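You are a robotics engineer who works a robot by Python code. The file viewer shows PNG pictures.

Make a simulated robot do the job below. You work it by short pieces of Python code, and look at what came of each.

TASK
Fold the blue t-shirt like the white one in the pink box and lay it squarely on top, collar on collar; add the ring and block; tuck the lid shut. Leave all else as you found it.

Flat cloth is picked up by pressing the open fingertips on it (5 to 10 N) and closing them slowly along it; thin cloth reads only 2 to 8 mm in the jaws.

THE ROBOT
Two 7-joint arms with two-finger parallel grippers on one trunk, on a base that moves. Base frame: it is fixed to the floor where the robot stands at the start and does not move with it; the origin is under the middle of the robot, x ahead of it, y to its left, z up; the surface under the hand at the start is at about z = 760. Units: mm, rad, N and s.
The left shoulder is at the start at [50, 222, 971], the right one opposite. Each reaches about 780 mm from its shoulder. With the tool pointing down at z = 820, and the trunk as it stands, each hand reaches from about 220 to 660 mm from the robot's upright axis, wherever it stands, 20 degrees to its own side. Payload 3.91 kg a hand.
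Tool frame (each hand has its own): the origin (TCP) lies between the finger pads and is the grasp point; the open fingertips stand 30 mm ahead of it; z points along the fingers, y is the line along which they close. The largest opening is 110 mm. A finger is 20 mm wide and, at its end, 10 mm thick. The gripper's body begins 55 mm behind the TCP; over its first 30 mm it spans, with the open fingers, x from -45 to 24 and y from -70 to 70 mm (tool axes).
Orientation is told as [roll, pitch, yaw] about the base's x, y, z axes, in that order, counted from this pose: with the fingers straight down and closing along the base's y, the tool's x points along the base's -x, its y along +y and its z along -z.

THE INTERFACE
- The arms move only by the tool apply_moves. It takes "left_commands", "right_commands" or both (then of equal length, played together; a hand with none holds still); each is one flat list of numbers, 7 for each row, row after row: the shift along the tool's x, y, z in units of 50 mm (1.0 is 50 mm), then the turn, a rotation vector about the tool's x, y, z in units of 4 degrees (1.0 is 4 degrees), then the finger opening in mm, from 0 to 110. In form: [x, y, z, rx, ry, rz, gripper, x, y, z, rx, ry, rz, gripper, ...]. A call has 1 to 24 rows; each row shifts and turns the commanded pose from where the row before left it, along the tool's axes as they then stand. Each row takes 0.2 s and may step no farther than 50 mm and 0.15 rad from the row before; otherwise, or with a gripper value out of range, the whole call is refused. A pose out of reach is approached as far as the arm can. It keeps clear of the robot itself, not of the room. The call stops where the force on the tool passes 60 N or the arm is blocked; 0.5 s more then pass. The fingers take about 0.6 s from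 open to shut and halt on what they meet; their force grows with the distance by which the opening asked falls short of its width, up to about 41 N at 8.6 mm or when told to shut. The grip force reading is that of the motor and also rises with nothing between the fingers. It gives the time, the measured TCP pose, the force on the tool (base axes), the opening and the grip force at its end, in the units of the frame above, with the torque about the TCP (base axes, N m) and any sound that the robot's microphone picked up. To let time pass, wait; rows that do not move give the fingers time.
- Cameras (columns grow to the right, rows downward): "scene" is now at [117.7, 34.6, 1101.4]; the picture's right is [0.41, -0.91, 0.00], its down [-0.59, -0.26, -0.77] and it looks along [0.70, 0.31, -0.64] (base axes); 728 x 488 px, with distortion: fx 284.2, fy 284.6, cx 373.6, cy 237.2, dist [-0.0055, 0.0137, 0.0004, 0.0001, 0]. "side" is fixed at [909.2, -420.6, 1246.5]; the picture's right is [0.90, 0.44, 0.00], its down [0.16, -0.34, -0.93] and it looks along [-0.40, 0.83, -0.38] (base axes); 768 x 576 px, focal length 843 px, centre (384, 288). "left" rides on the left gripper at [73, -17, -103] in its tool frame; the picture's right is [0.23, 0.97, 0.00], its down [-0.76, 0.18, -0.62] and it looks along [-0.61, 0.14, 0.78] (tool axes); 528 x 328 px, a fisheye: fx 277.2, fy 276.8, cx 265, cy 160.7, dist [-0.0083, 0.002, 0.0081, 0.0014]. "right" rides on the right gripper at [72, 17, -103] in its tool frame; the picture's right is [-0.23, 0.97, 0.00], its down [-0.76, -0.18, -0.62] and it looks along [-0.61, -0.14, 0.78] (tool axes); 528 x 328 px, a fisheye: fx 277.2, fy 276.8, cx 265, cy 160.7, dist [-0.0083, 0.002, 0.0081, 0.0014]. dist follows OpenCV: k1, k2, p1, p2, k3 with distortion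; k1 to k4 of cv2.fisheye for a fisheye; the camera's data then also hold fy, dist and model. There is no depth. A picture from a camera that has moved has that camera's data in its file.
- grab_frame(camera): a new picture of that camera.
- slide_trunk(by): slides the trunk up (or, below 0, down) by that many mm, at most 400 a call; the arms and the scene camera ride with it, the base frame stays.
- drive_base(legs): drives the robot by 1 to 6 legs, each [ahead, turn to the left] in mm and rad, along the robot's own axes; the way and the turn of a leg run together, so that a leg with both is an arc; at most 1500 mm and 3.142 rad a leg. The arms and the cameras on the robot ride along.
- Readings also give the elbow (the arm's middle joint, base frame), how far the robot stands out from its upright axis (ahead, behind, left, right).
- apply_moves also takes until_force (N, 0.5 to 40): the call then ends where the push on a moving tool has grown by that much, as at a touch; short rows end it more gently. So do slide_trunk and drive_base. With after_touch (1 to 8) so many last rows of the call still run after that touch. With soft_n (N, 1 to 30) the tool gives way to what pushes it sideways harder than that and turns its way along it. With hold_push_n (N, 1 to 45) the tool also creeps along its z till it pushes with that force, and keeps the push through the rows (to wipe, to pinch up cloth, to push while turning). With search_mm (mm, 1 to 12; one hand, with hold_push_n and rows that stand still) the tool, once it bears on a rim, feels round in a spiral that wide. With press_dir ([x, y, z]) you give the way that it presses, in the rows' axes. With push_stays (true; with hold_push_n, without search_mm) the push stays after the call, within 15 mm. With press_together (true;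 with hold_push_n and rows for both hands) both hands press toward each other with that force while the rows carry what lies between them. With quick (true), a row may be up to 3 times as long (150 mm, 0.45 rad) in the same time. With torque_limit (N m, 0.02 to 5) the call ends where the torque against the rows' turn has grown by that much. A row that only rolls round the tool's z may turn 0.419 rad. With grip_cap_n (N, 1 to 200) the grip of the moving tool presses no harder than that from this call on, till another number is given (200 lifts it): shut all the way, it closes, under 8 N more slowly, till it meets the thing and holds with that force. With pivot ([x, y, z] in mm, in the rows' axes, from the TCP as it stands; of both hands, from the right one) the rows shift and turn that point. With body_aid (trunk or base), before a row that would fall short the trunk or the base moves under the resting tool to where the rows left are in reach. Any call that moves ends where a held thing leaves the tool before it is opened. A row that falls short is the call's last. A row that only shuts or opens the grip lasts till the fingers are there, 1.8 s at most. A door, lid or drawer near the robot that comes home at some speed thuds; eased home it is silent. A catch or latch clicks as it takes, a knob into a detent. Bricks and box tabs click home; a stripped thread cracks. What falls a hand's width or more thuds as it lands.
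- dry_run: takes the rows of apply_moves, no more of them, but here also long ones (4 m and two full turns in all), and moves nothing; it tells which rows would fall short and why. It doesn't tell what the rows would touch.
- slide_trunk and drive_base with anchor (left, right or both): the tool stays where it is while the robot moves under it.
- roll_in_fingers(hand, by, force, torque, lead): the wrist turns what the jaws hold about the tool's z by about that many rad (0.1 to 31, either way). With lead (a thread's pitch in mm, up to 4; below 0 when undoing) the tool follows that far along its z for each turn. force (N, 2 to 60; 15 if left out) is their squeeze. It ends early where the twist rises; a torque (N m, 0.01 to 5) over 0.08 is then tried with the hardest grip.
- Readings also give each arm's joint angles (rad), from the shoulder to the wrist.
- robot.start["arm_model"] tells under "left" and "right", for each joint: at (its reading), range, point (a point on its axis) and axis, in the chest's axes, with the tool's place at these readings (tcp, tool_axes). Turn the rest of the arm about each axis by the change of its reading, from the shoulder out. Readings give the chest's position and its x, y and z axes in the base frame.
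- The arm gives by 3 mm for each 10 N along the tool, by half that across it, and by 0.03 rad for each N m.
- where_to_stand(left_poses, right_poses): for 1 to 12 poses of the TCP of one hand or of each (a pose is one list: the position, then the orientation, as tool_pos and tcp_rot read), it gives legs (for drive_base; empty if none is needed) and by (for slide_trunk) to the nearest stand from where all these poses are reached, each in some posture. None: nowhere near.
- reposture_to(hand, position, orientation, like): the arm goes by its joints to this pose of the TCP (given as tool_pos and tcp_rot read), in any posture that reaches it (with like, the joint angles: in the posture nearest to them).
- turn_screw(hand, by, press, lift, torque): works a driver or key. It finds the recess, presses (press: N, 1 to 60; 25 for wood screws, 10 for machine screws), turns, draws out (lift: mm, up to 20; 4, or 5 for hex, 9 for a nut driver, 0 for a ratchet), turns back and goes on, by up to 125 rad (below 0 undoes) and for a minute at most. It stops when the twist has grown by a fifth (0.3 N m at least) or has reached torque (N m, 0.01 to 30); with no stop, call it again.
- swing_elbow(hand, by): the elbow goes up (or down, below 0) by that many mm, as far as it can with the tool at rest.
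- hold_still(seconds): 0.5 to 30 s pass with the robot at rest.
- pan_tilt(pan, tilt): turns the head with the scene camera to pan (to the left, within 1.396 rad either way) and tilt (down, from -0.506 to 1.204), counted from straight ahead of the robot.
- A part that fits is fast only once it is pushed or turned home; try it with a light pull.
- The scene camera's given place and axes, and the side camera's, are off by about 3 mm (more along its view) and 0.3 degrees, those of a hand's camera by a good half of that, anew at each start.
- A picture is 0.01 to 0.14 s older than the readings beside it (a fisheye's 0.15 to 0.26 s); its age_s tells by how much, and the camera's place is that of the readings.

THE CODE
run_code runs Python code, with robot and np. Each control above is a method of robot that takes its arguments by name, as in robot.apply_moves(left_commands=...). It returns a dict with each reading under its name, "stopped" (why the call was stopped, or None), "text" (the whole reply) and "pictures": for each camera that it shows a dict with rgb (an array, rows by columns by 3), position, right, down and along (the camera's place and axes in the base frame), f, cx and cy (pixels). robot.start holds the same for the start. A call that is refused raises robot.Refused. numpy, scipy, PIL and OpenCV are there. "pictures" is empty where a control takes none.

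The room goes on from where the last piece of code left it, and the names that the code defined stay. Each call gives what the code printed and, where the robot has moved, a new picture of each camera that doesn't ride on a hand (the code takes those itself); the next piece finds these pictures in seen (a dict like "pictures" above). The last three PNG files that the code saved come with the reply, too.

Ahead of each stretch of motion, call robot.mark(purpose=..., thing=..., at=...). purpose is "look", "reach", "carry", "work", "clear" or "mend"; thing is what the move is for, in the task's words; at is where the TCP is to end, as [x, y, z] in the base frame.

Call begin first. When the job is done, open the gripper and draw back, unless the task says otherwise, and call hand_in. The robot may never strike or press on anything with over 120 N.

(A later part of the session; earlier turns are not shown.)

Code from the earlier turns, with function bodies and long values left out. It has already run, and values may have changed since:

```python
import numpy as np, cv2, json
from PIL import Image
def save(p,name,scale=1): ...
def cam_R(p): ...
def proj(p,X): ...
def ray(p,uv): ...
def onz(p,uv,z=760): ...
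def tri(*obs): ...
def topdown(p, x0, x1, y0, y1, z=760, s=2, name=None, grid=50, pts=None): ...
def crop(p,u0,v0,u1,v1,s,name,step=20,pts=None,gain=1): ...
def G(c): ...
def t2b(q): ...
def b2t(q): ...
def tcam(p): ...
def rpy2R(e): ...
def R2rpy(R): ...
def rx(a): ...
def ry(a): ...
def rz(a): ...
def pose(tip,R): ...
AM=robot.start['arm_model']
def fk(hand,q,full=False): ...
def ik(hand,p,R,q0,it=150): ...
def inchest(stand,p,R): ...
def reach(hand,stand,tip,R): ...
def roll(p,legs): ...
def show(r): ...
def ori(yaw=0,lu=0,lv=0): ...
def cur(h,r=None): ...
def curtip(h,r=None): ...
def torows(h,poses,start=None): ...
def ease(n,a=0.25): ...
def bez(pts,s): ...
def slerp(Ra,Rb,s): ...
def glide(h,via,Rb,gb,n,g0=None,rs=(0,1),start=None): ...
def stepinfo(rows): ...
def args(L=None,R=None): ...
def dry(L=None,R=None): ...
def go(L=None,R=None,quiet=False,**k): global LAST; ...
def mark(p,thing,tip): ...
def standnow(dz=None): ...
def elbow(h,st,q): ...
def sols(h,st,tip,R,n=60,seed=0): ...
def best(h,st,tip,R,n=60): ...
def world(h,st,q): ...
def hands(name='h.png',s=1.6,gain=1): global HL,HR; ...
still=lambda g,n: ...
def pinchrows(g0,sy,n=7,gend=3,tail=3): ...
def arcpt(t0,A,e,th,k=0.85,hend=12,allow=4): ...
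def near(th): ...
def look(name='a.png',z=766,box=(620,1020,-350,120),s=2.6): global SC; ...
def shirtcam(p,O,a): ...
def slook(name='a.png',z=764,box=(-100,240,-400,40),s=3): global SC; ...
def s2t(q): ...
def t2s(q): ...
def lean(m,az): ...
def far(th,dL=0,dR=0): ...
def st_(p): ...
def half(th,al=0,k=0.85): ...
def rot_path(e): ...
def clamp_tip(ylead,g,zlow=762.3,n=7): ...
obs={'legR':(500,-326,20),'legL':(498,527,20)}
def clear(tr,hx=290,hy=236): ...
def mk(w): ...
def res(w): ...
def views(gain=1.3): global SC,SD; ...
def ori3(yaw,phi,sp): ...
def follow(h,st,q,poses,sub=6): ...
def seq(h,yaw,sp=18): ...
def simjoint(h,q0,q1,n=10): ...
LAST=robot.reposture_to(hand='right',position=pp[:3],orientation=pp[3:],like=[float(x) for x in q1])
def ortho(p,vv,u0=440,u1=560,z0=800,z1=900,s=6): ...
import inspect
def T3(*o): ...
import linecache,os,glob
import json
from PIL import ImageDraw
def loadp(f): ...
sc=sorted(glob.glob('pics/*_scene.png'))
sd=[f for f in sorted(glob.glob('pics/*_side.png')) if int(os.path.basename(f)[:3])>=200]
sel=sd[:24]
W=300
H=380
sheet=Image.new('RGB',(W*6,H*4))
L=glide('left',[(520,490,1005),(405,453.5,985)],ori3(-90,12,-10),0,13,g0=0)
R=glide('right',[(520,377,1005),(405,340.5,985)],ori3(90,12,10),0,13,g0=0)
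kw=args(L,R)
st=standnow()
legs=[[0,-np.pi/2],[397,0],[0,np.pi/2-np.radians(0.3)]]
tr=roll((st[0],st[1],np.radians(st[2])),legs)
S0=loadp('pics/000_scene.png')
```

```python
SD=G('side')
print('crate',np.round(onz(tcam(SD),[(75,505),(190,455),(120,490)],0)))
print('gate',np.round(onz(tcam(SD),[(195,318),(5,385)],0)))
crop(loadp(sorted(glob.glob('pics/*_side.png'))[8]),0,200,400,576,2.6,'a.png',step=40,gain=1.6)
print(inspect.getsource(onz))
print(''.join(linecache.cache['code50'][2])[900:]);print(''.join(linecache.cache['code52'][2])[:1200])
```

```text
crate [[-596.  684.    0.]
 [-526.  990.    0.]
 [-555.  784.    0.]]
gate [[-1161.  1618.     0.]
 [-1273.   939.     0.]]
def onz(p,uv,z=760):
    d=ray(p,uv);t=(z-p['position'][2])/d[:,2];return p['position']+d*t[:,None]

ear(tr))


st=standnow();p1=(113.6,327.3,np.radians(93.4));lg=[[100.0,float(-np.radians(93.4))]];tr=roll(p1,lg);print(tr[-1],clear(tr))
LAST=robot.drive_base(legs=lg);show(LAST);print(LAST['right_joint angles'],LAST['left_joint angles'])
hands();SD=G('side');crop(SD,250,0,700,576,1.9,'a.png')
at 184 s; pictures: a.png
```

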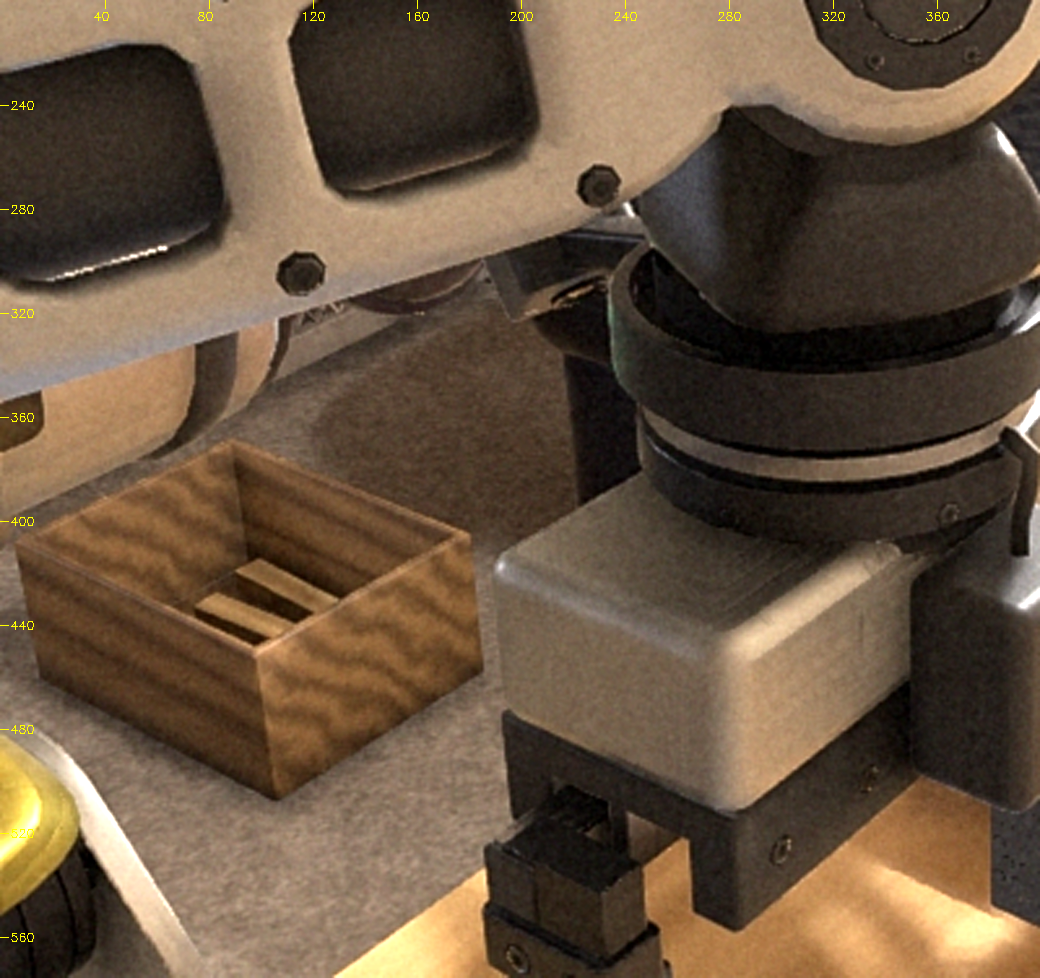

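```python
mark('mend','blue t-shirt',(405,0,985))
go(L,R,quiet=True)
robot.pan_tilt(pan=0.0,tilt=0.9)
LAST=robot.drive_base(legs=[[float(a),float(b)] for a,b in legs]);show(LAST);print(LAST['stands out'])
hands('c.png',1.3)
```

```text
t 198.7 stopped None
left tip [407.3  48.2 985. ] z [0.2, -0.18, -0.96] y [0.98, -0.01, 0.2] F [-1.9 -0.5  1.3] gap 4.4 gf 36.2 elb [ 363.8  376.6 1205. ]
right tip [404.9 -63.8 986. ] z [0.2, 0.17, -0.96] y [-0.98, 0.02, -0.2] F [-2.1 -1.3  0.3] gap 7.3 gf 6.6 elb [ 351.6 -378.7 1119. ]
stand [54.4 -3.9] -1.03 chest z 1181.2
[390.0, 290.0, 440.0, 440.0]
at 200 s; pictures: scene, side, c.png
```

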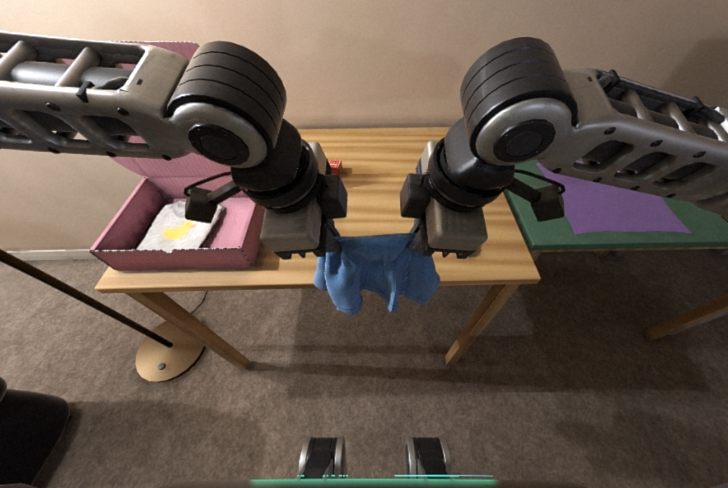

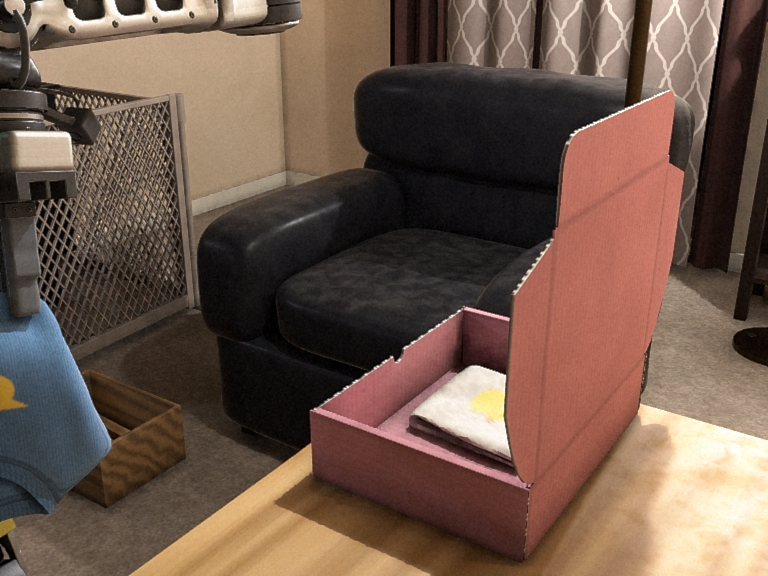

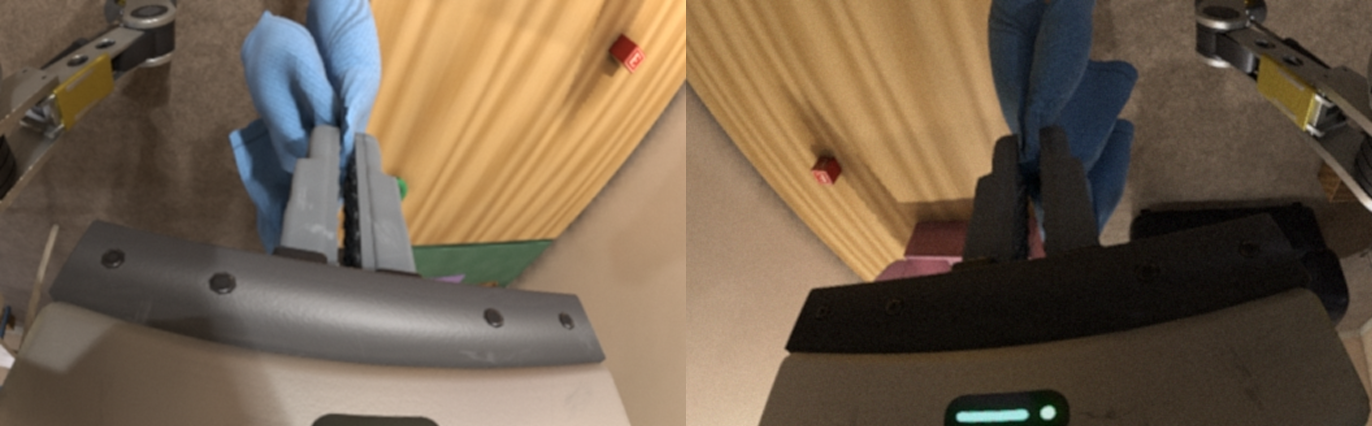

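```python
mark('mend','blue t-shirt',(595,-8,793))
LAST=robot.slide_trunk(by=-100)
tL,tR=curtip('left'),curtip('right');print(tL,tR)
L=glide('left',[(405,49,795),(425,49,793)],ori3(-90,0,-10),0,8,g0=0)
R=glide('right',[(405,-64,795),(425,-64,793)],ori3(90,0,10),0,8,g0=0)
d=robot.dry_run(**args(L,R));print(d['text'])
if 'every row' in d['text']:
    go(L,R)
SC=G('scene');crop(SC,250,180,500,400,4.4,'a.png',gain=1.3);hands('c.png',1.3)
```

```text
[407.1  48.1 886.1] [405.1 -63.  886.7]
every row is in reach
t 204.0 stopped None
left tip [425.3  48.9 791.9] z [0.01, -0.18, -0.98] y [1.0, -0.0, 0.01] F [-1.3 -0.9  1.6] gap 4.4 gf 36.0 elb [ 367.1  368.  1050. ]
right tip [424.9 -64.7 792.7] z [-0.0, 0.17, -0.98] y [-1.0, -0.0, 0.0] F [-3.2  2.4  0.7] gap 7.3 gf 6.6 elb [ 338.  -375.7  976. ]
stand [54.4 -3.9] -1.03 chest z 1081.7
at 205 s; pictures: scene, side, a.png, c.png
```

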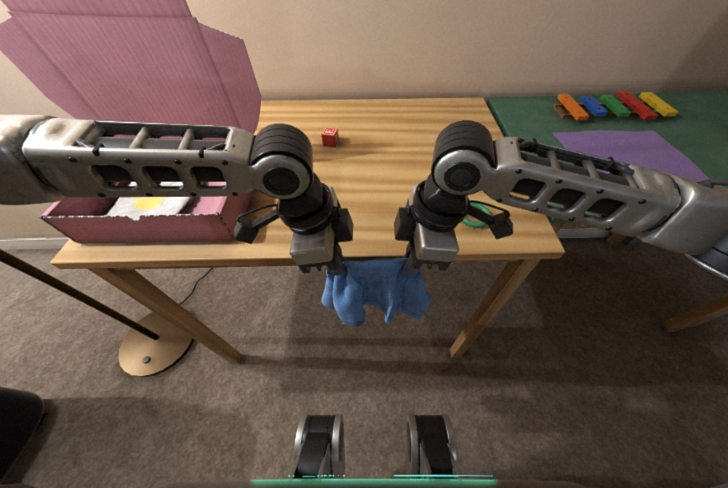

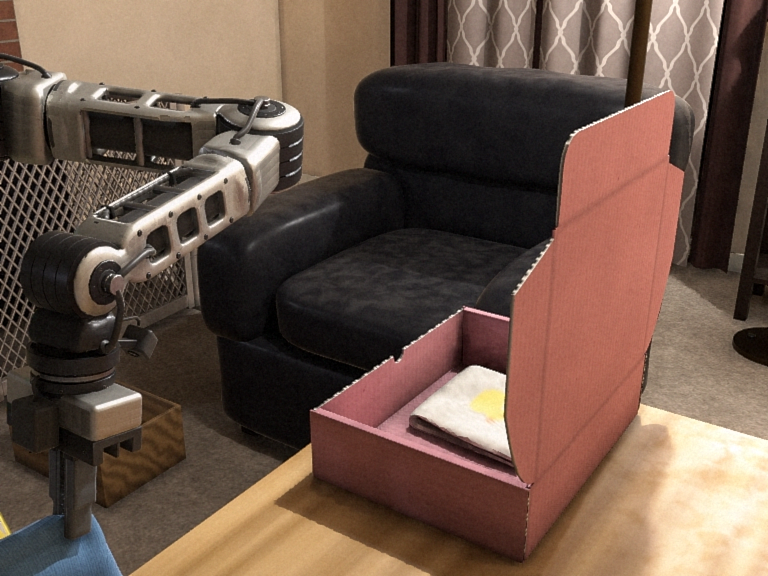

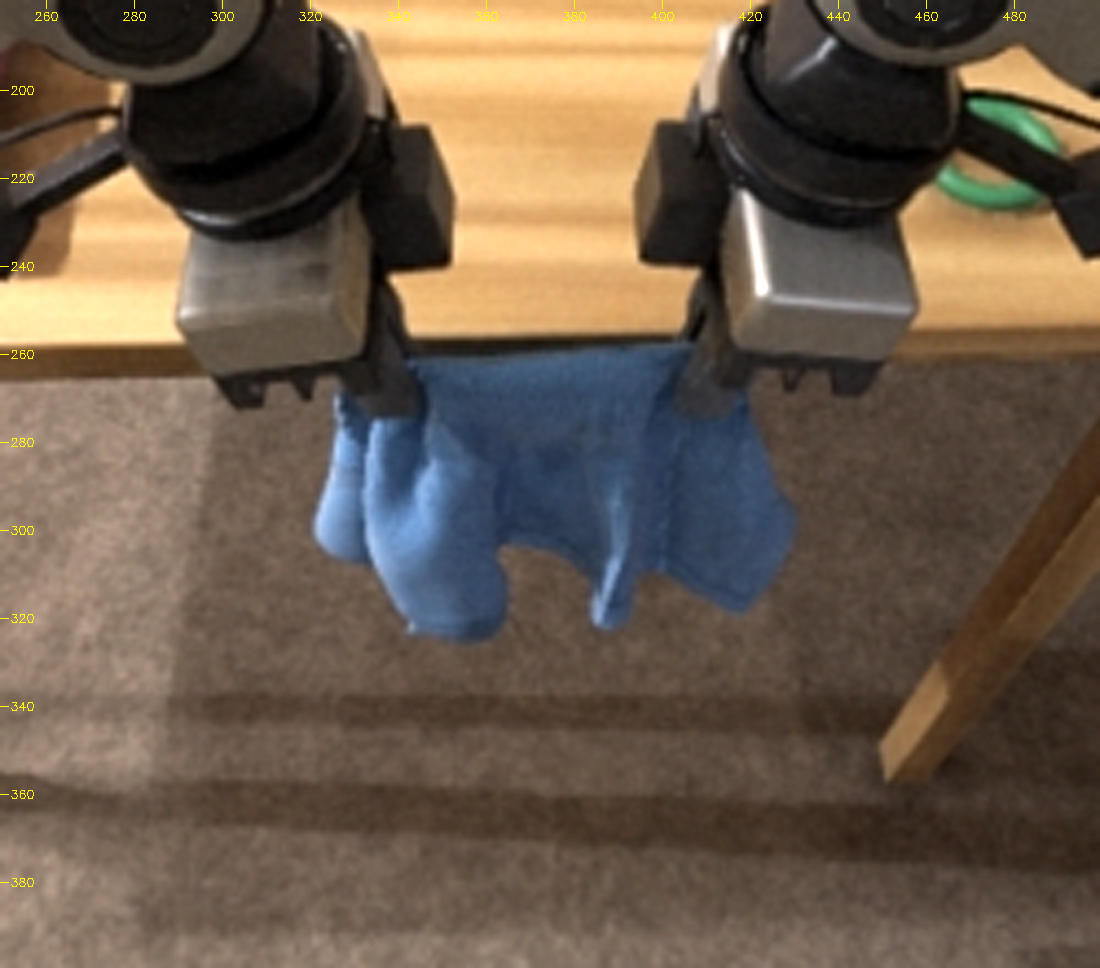

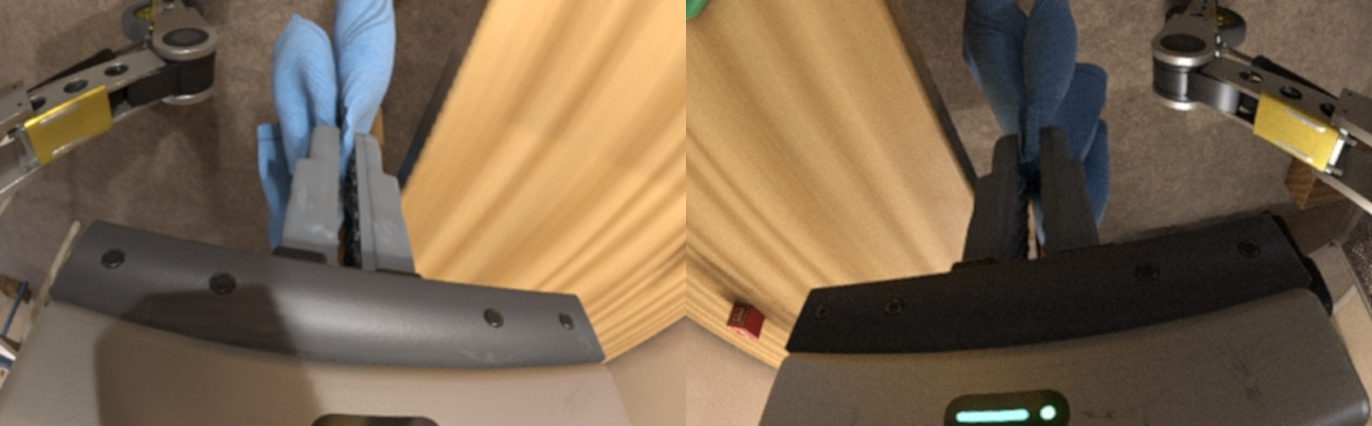

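```python
LAST=robot.drive_base(legs=[[180.0,float(np.radians(1.0))]]);show(LAST)
SC=G('scene');crop(SC,250,200,500,420,4.4,'a.png',gain=1.3);hands('c.png',1.3)
```

```text
t 206.8 stopped None
left tip [603.7  53.8 791.8] z [0.0, -0.17, -0.99] y [1.0, 0.01, 0.0] F [-1.2 -0.6  1.5] gap 4.4 gf 36.4 elb [ 541.7  370.2 1050. ]
right tip [605.3 -59.6 792.2] z [-0.0, 0.17, -0.98] y [-1.0, -0.02, -0.0] F [-2.8 -1.2 -1. ] gap 7.5 gf 7.2 elb [ 523.6 -372.9  976. ]
stand [235.5  -2.8] -0.05 chest z 1081.7
at 207 s; pictures: scene, side, a.png, c.png
```

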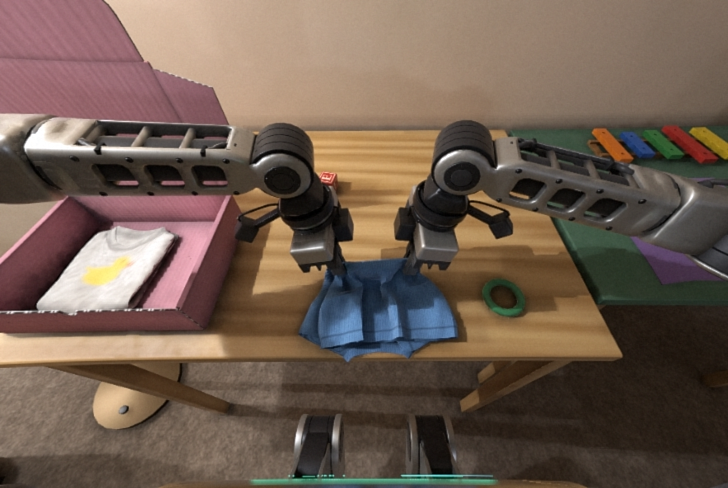

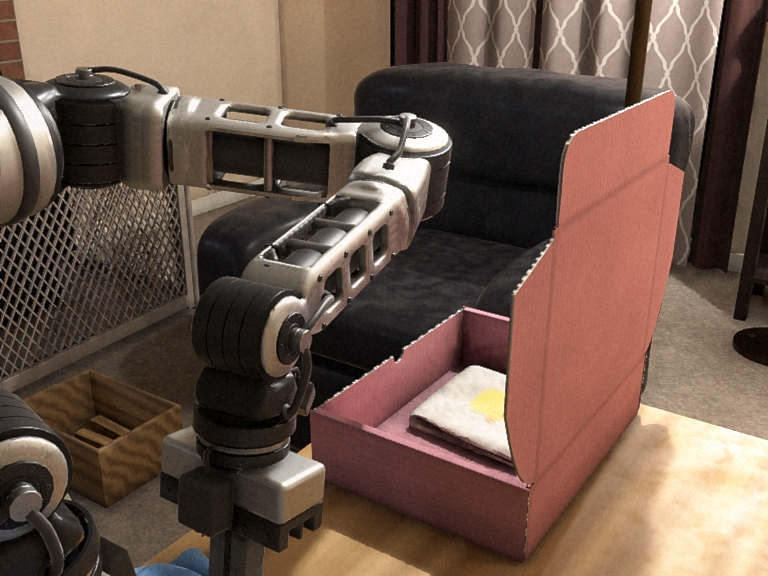

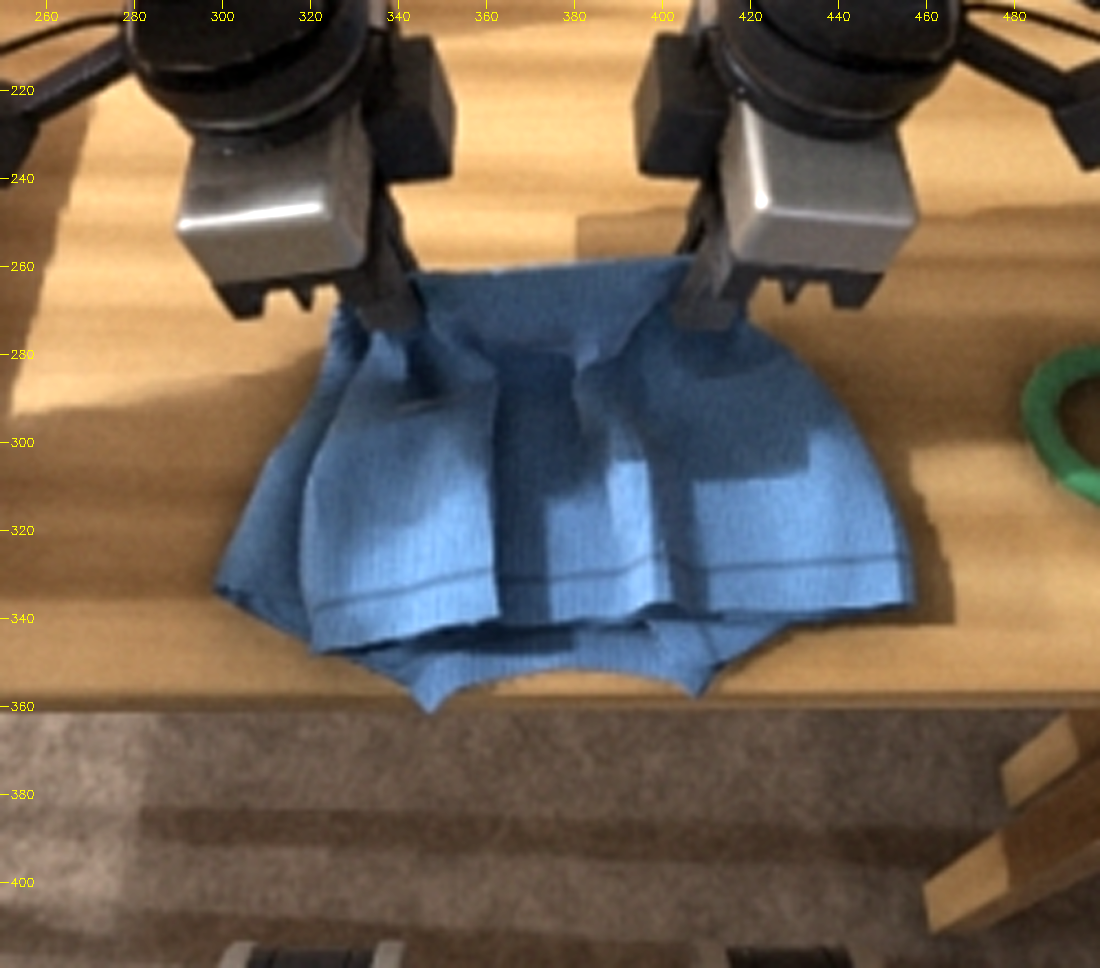

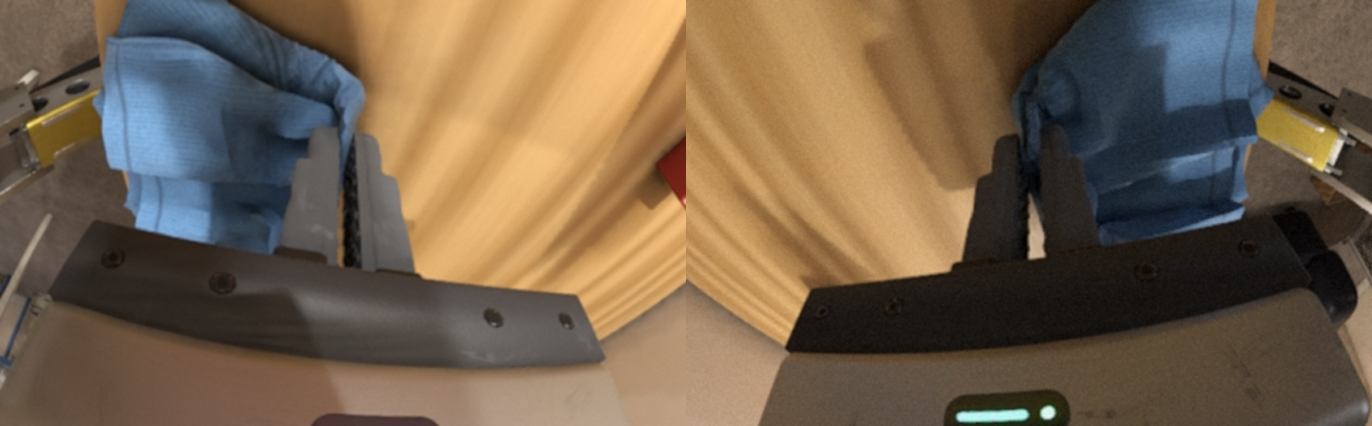

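```python
topdown(tcam(SC),440,680,-170,170,z=770,s=4,grid=20,name='a.png')
crop(HL,40,0,300,210,4.2,'b.png',gain=1.4);crop(HR,230,0,490,210,4.2,'c.png',gain=1.8)
print(np.round(onz(tcam(SC),[(347,361),(408,357),(299,333),(457,337),(321,348)],765)))
print('edge',np.round(onz(tcam(SC),[(260,356.5),(490,356)],761)))
```

```text
[[ 467.   35.  765.]
 [ 472.  -54.  765.]
 [ 507.  110.  765.]
 [ 501. -130.  765.]
 [ 485.   74.  765.]]
edge [[ 474.  163.  761.]
 [ 475. -174.  761.]]
at 207 s; pictures: a.png, b.png, c.png
```

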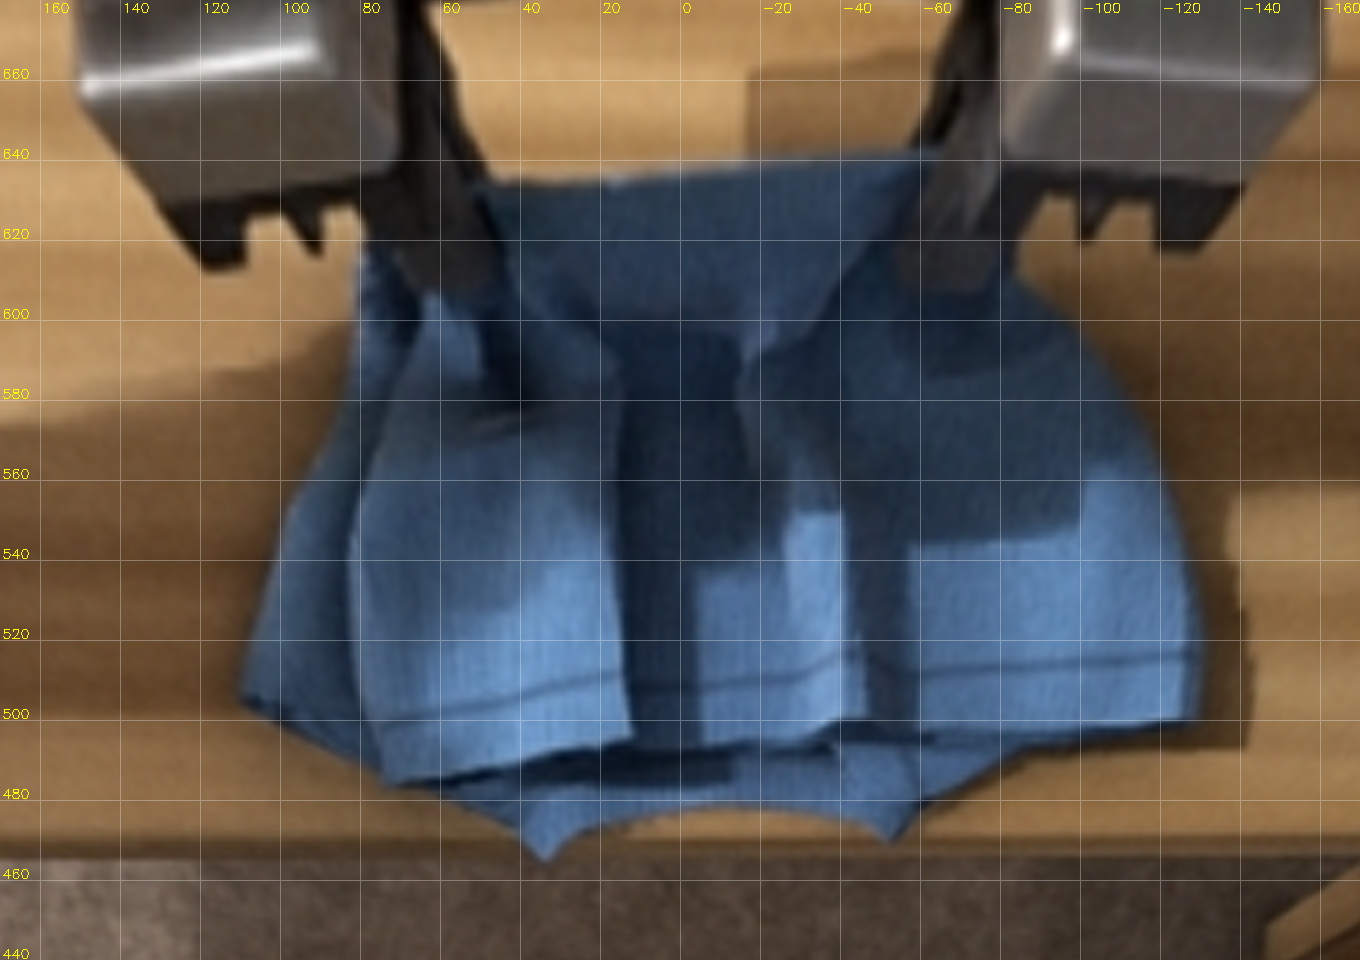

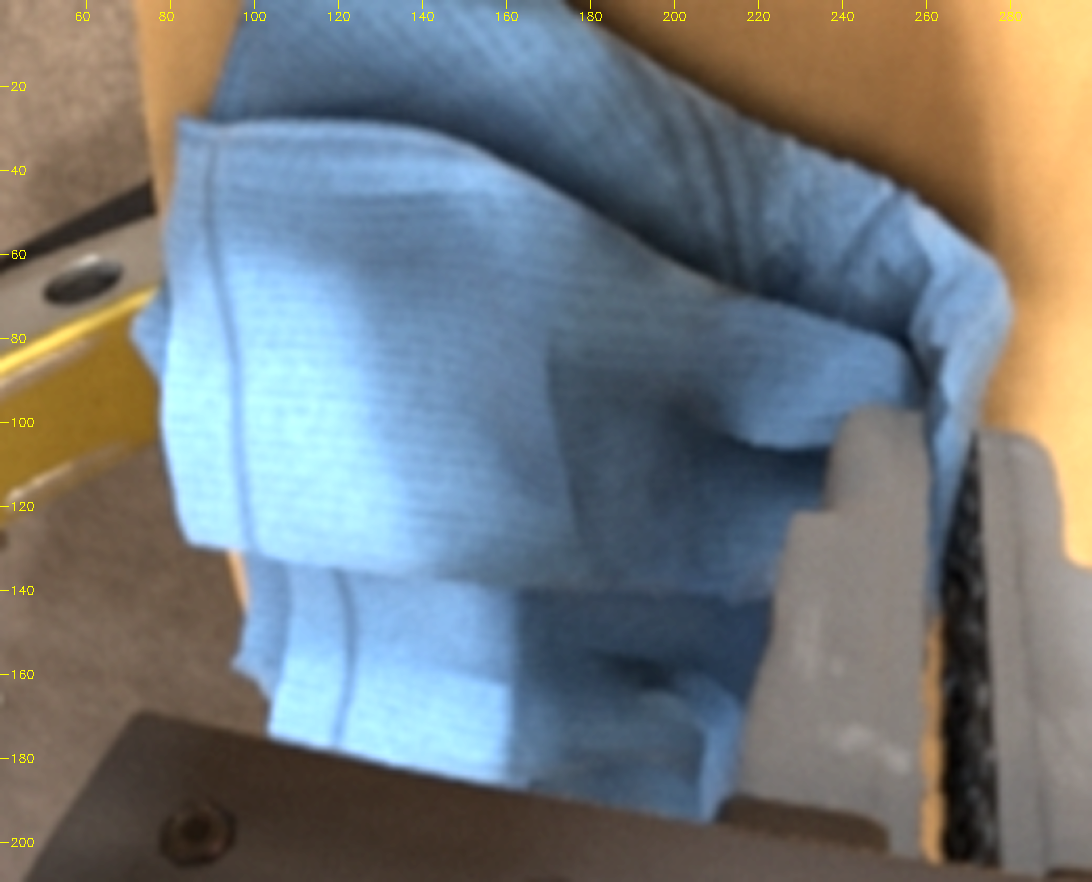

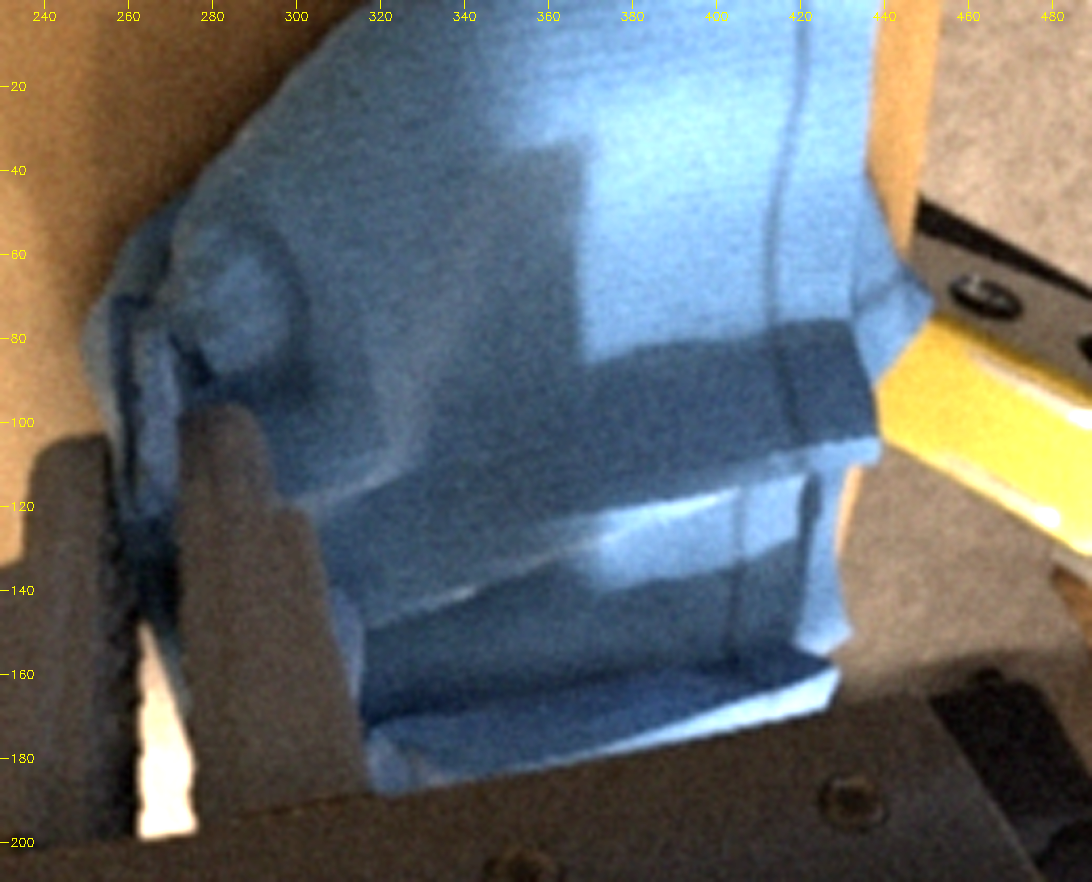

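```python
print('Lcorner',T3((SC,(320.5,348)),(HL,(83,28))))
print('Zpleat',T3((SC,(362.5,339)),(HL,(85,129)),(HR,(429,160))))
print('ridge',T3((SC,(401,336.5)),(HR,(438,106))))
print('ridge L foot',T3((SC,(392,341)),(HL,(104,174))))
print('neckR',T3((SC,(408,357)),(HR,(451,71)),(HL,(95,157))))
print('neckL',T3((SC,(347,361)),(HL,(71,78)),(HR,(432,150))))
print('pleat far',T3((SC,(362,287)),(HL,(215,142)),(HR,(320,180))))
```

```text
Lcorner (array([483.,  77., 767.]), ([2.8, 2.8],))
Zpleat (array([488.,  13., 791.]), ([2.1, 2.8, 1.2],))
ridge (array([494., -42., 789.]), ([0.6, 0.6],))
ridge L foot (array([489., -31., 791.]), ([3.0, 3.0],))
neckR (array([470., -51., 766.]), ([3.3, 1.5, 4.1],))
neckL (array([465.,  36., 764.]), ([2.0, 3.5, 2.0],))
pleat far (array([578.,  17., 784.]), ([2.6, 1.5, 2.1],))
at 207 s; pictures: none, as the robot has not moved
```

```python
La=glide('left',[(630,44,783)],ori3(-90,-10,-10),0,5,g0=0)
Ra=glide('right',[(631,-69,783)],ori3(90,-10,10),0,5,g0=0)
Lb=glide('left',[(634,44,786)],ori3(-90,-10,-10),30,3,g0=6,start=st_(La[-1]))
Rb=glide('right',[(635,-69,786)],ori3(90,-10,10),30,3,g0=8,start=st_(Ra[-1]))
Lc=glide('left',[(640,50,860),(590,190,870)],ori3(-90,0,0),30,15,g0=30,start=st_(Lb[-1]))
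for yw in (0,180):
    Rc=glide('right',[(640,-75,870),(520,-40,860),(505,-22,825)],ori3(yw,15,0) if yw==0 else ori3(179,15,0),84,15,g0=30,start=st_(Rb[-1]),rs=(0.3,1))
    print(yw);dry(La+Lb+Lc,Ra+Rb+Rc)
    st=standnow()
    o=follow('right',st,np.array(LAST['right_joint angles']),[(curtip('right'),cur('right')[1])]+[p[:2] for p in (Ra+Rb+Rc)[2::4]]+[Rc[-1][:2],((515,-22,772),ori3(yw,25,0)),((640,-15,930),ori3(yw,0,0)),((740,-15,800),ori3(yw,-15,5))])
    for x in o[-4:]:print(x)
print(AM['right']['range'],LAST['right_joint angles'])
```

```text
0
{'left_commands': (np.float64(16.8), np.float64(0.047)), 'right_commands': (np.float64(18.4), np.float64(0.202))}
every row is in reach
([1.73, 0.19, -1.86, 2.35, 1.28, -1.42, 2.19], np.float64(0.0), np.float64(0.0), [579.0, -265.0, 1122.0])
([1.51, 0.13, -2.0, 2.33, 0.88, -1.59, 2.3], np.float64(0.1), np.float64(0.0), [583.0, -247.0, 1054.0])
([1.88, 0.29, -1.71, 1.7, 1.86, -1.49, 1.37], np.float64(0.1), np.float64(0.0), [564.0, -293.0, 1167.0])
([1.49, 0.06, -1.7, 0.86, 1.85, -1.54, 0.79], np.float64(0.2), np.float64(0.0), [583.0, -224.0, 1056.0])
180
{'left_commands': (np.float64(16.8), np.float64(0.047)), 'right_commands': (np.float64(18.5), np.float64(0.209))}
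every row is in reach
([1.77, 0.18, -1.89, 2.35, 1.29, -1.38, -0.93], np.float64(0.2), np.float64(0.0), [578.0, -262.0, 1133.0])
([1.59, 0.09, -2.05, 2.33, 0.92, -1.51, -0.78], np.float64(0.0), np.float64(0.0), [584.0, -236.0, 1078.0])
([1.88, 0.29, -1.71, 1.7, 1.86, -1.49, -1.77], np.float64(0.1), np.float64(0.0), [564.0, -293.0, 1167.0])
([1.48, 0.06, -1.68, 0.86, 1.83, -1.55, -2.35], np.float64(0.2), np.float64(0.0), [583.0, -224.0, 1053.0])
[[-1.15192, 2.96706], [-0.40143, 2.56563], [-2.56563, 2.56563], [0.03491, 2.51327], [-2.86234, 2.86234], [-2.00713, 2.00713], [-3.00197, 3.00197]] [1.133, 0.579, -1.328, 1.993, 1.276, -1.539, -0.241]
at 207 s; pictures: scene, side
```

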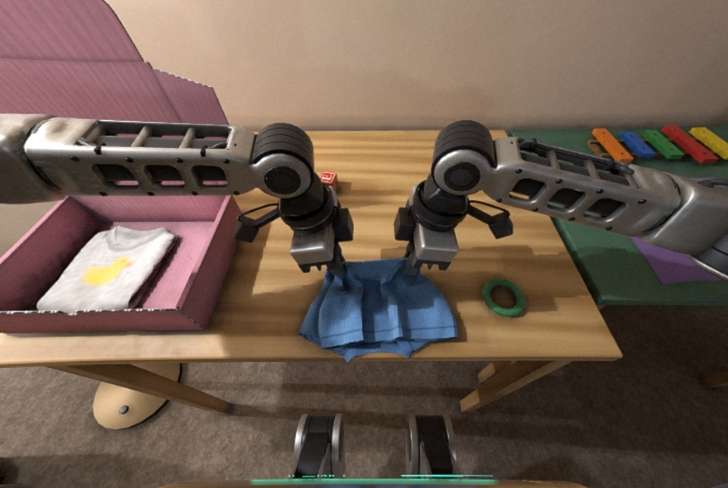

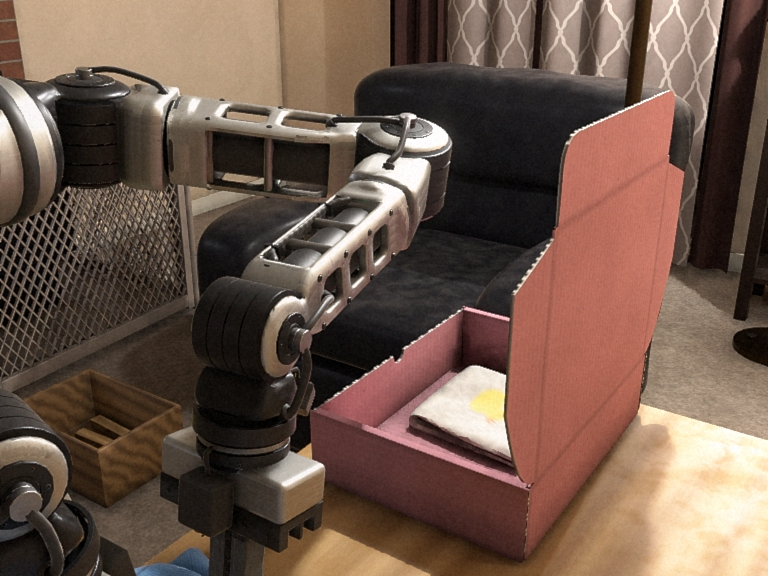

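```python
mark('mend','blue t-shirt',(630,-12,835))
Lc=glide('left',[(640,48,825),(630,75,850)],ori3(-90,-3,-8),34,7,g0=30,start=st_(Lb[-1]))
Rc=glide('right',[(641,-73,825),(630,-80,850)],ori3(90,-3,8),34,7,g0=30,start=st_(Rb[-1]))
go(La+Lb+Lc,Ra+Rb+Rc)
SC=G('scene');crop(SC,270,230,480,380,5.2,'a.png',gain=1.3);hands('c.png',1.5)
topdown(tcam(SC),440,700,-180,160,z=770,s=4,grid=20,name='b.png');
```

```text
t 210.8 stopped None
left tip [630.3  74.9 850.4] z [-0.05, -0.14, -0.99] y [1.0, 0.0, -0.05] F [-1.1  0.5  0.7] gap 34.5 gf 0.1 elb [ 541.   375.1 1080. ]
right tip [629.  -80.  850.7] z [-0.05, 0.14, -0.99] y [-1.0, 0.0, 0.05] F [-0.1 -2.1  1.6] gap 35.0 gf 0.0 elb [ 535.8 -373.1 1007. ]
stand [234.5  -3. ] 0.12 chest z 1082.4
at 211 s; pictures: scene, side, a.png, c.png, b.png
```

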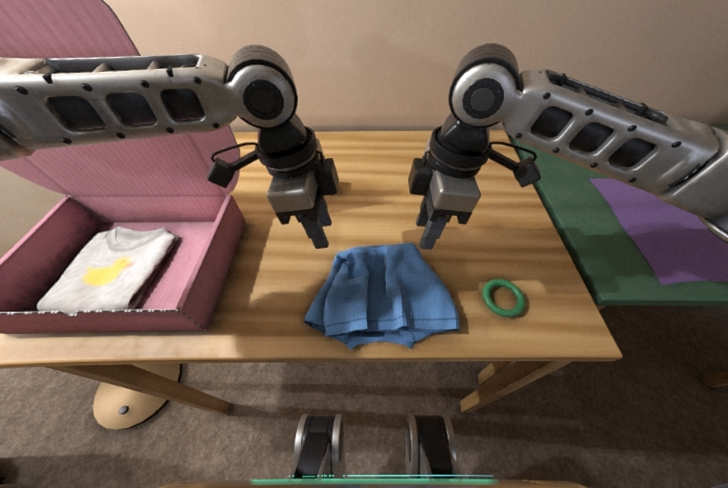

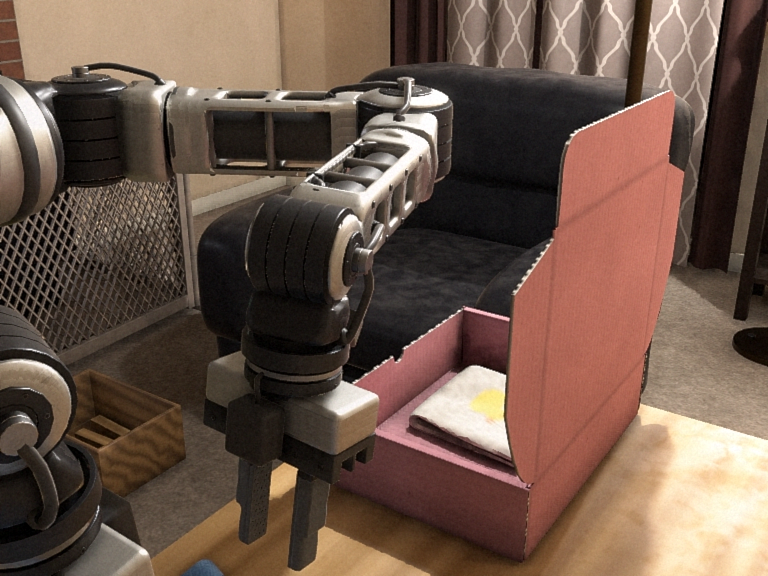

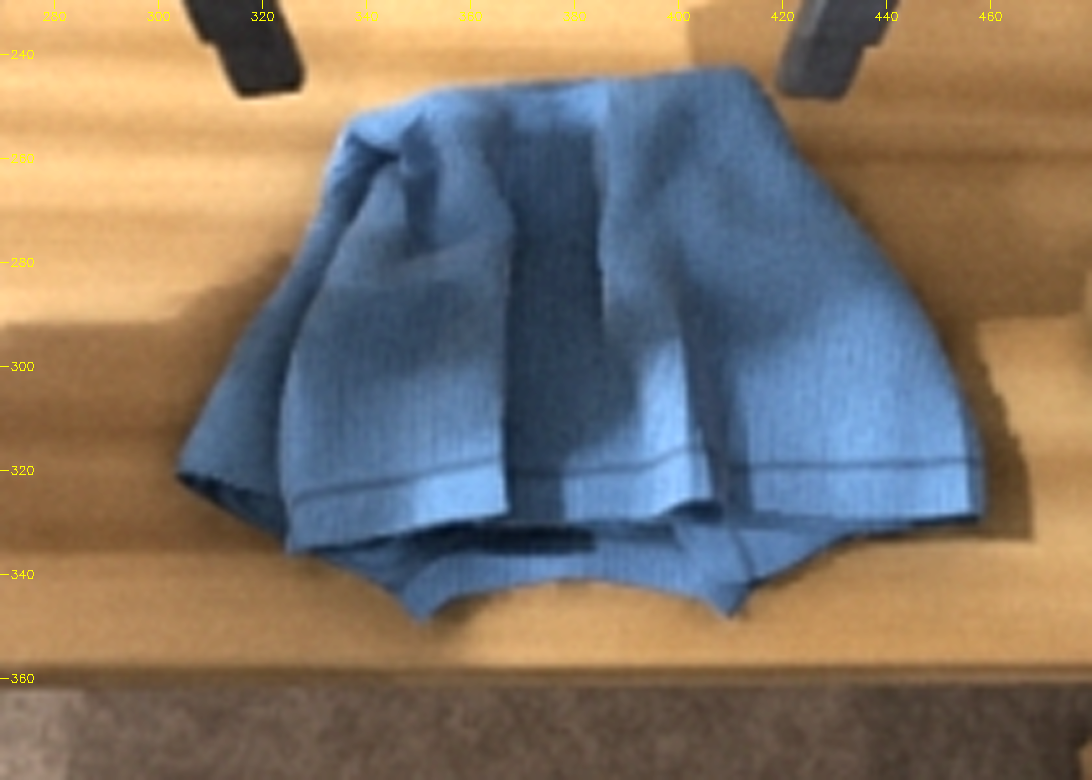

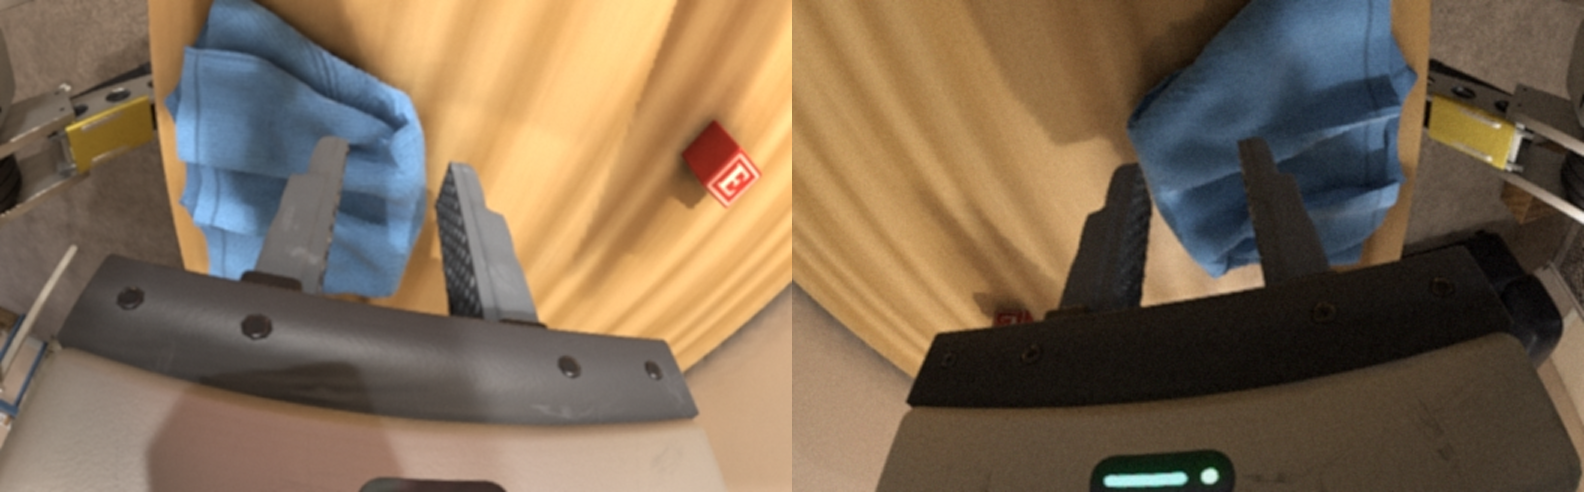

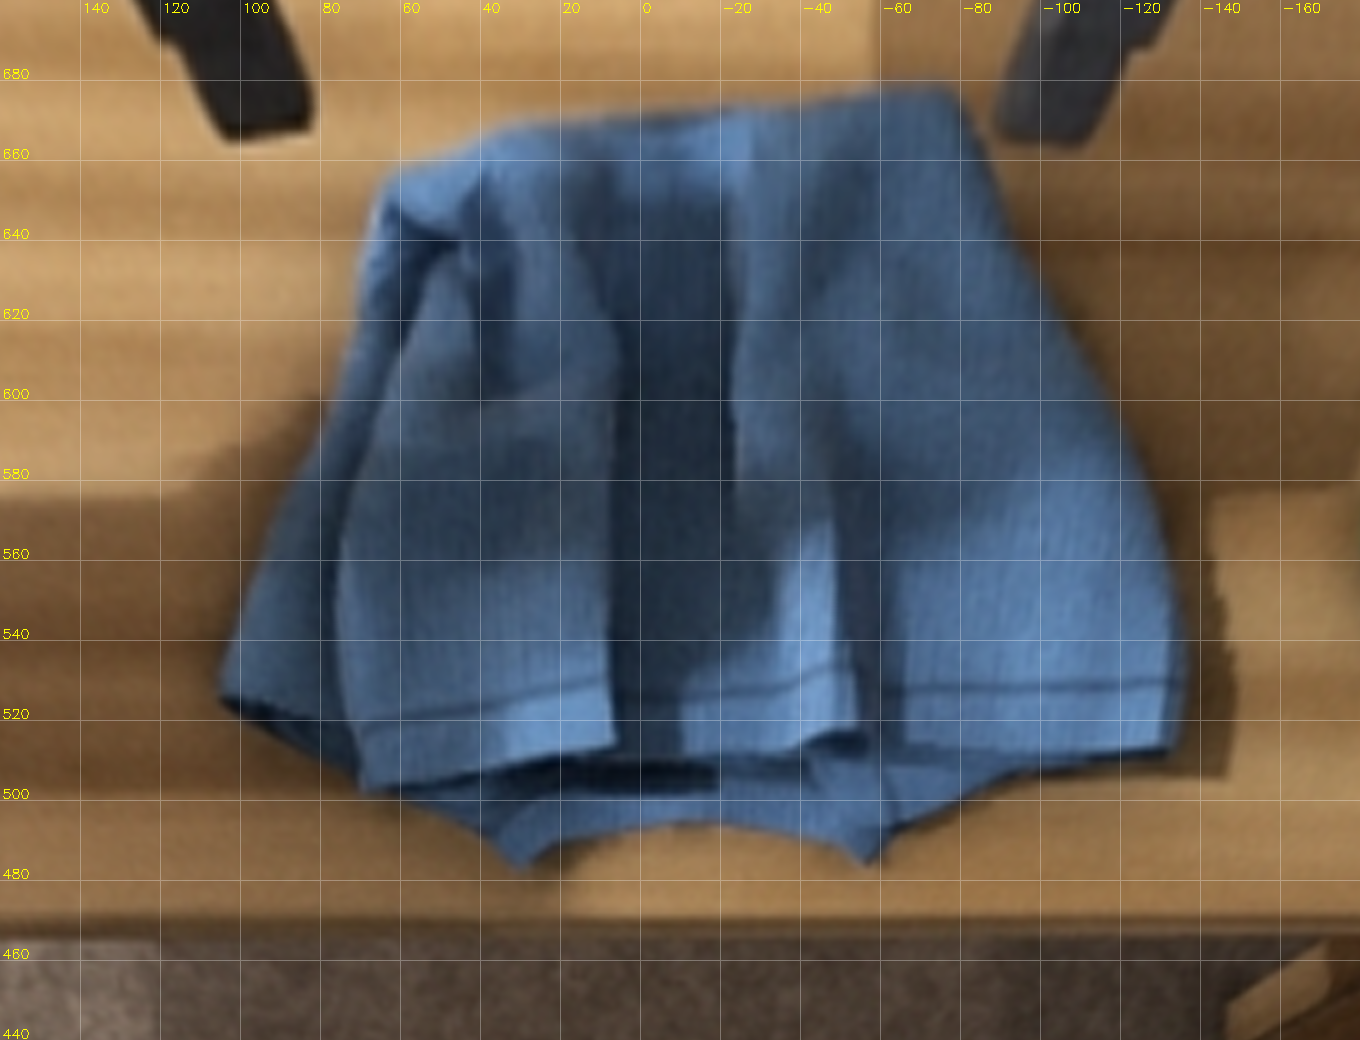

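```python
mark('mend','blue t-shirt',(523,-21,777))
Rp=glide('right',[(560,-50,870),(515,-22,850),(519,-21,802)],ori3(0,15,0),90,16,rs=(0,0.85))
Lp=glide('left',[(620,150,865),(610,175,870)],ori3(-90,0,0),30,8);Lp=Lp+[Lp[-1]]*8
kw=args(Lp,Rp);d=robot.dry_run(**kw);print(d['text'],{k:stepinfo(v) for k,v in kw.items()})
if 'every row' in d['text']:
    go(Lp,Rp);print(LAST['right_joint angles'])
    hands('c.png',1.5,1.3)
    crop(HR,130,0,400,220,4,'a.png',gain=1.6,pts=[t2b([523,24,777]),t2b([523,-66,777])])
```

```text
every row is in reach {'left_commands': (np.float64(16.8), np.float64(0.024)), 'right_commands': (np.float64(14.2), np.float64(0.154))}
Traceback (most recent call last):
  File "code88", line 6, in <module>
    go(Lp,Rp);print(LAST['right_joint angles'])
    ~~^^^^^^^
  File "code13", line 43, in go
    LAST=robot.apply_moves(**args(L,R),**k)
Refused: row 5 steps farther than a row can; nothing moved
at 211 s; pictures: scene, side
```

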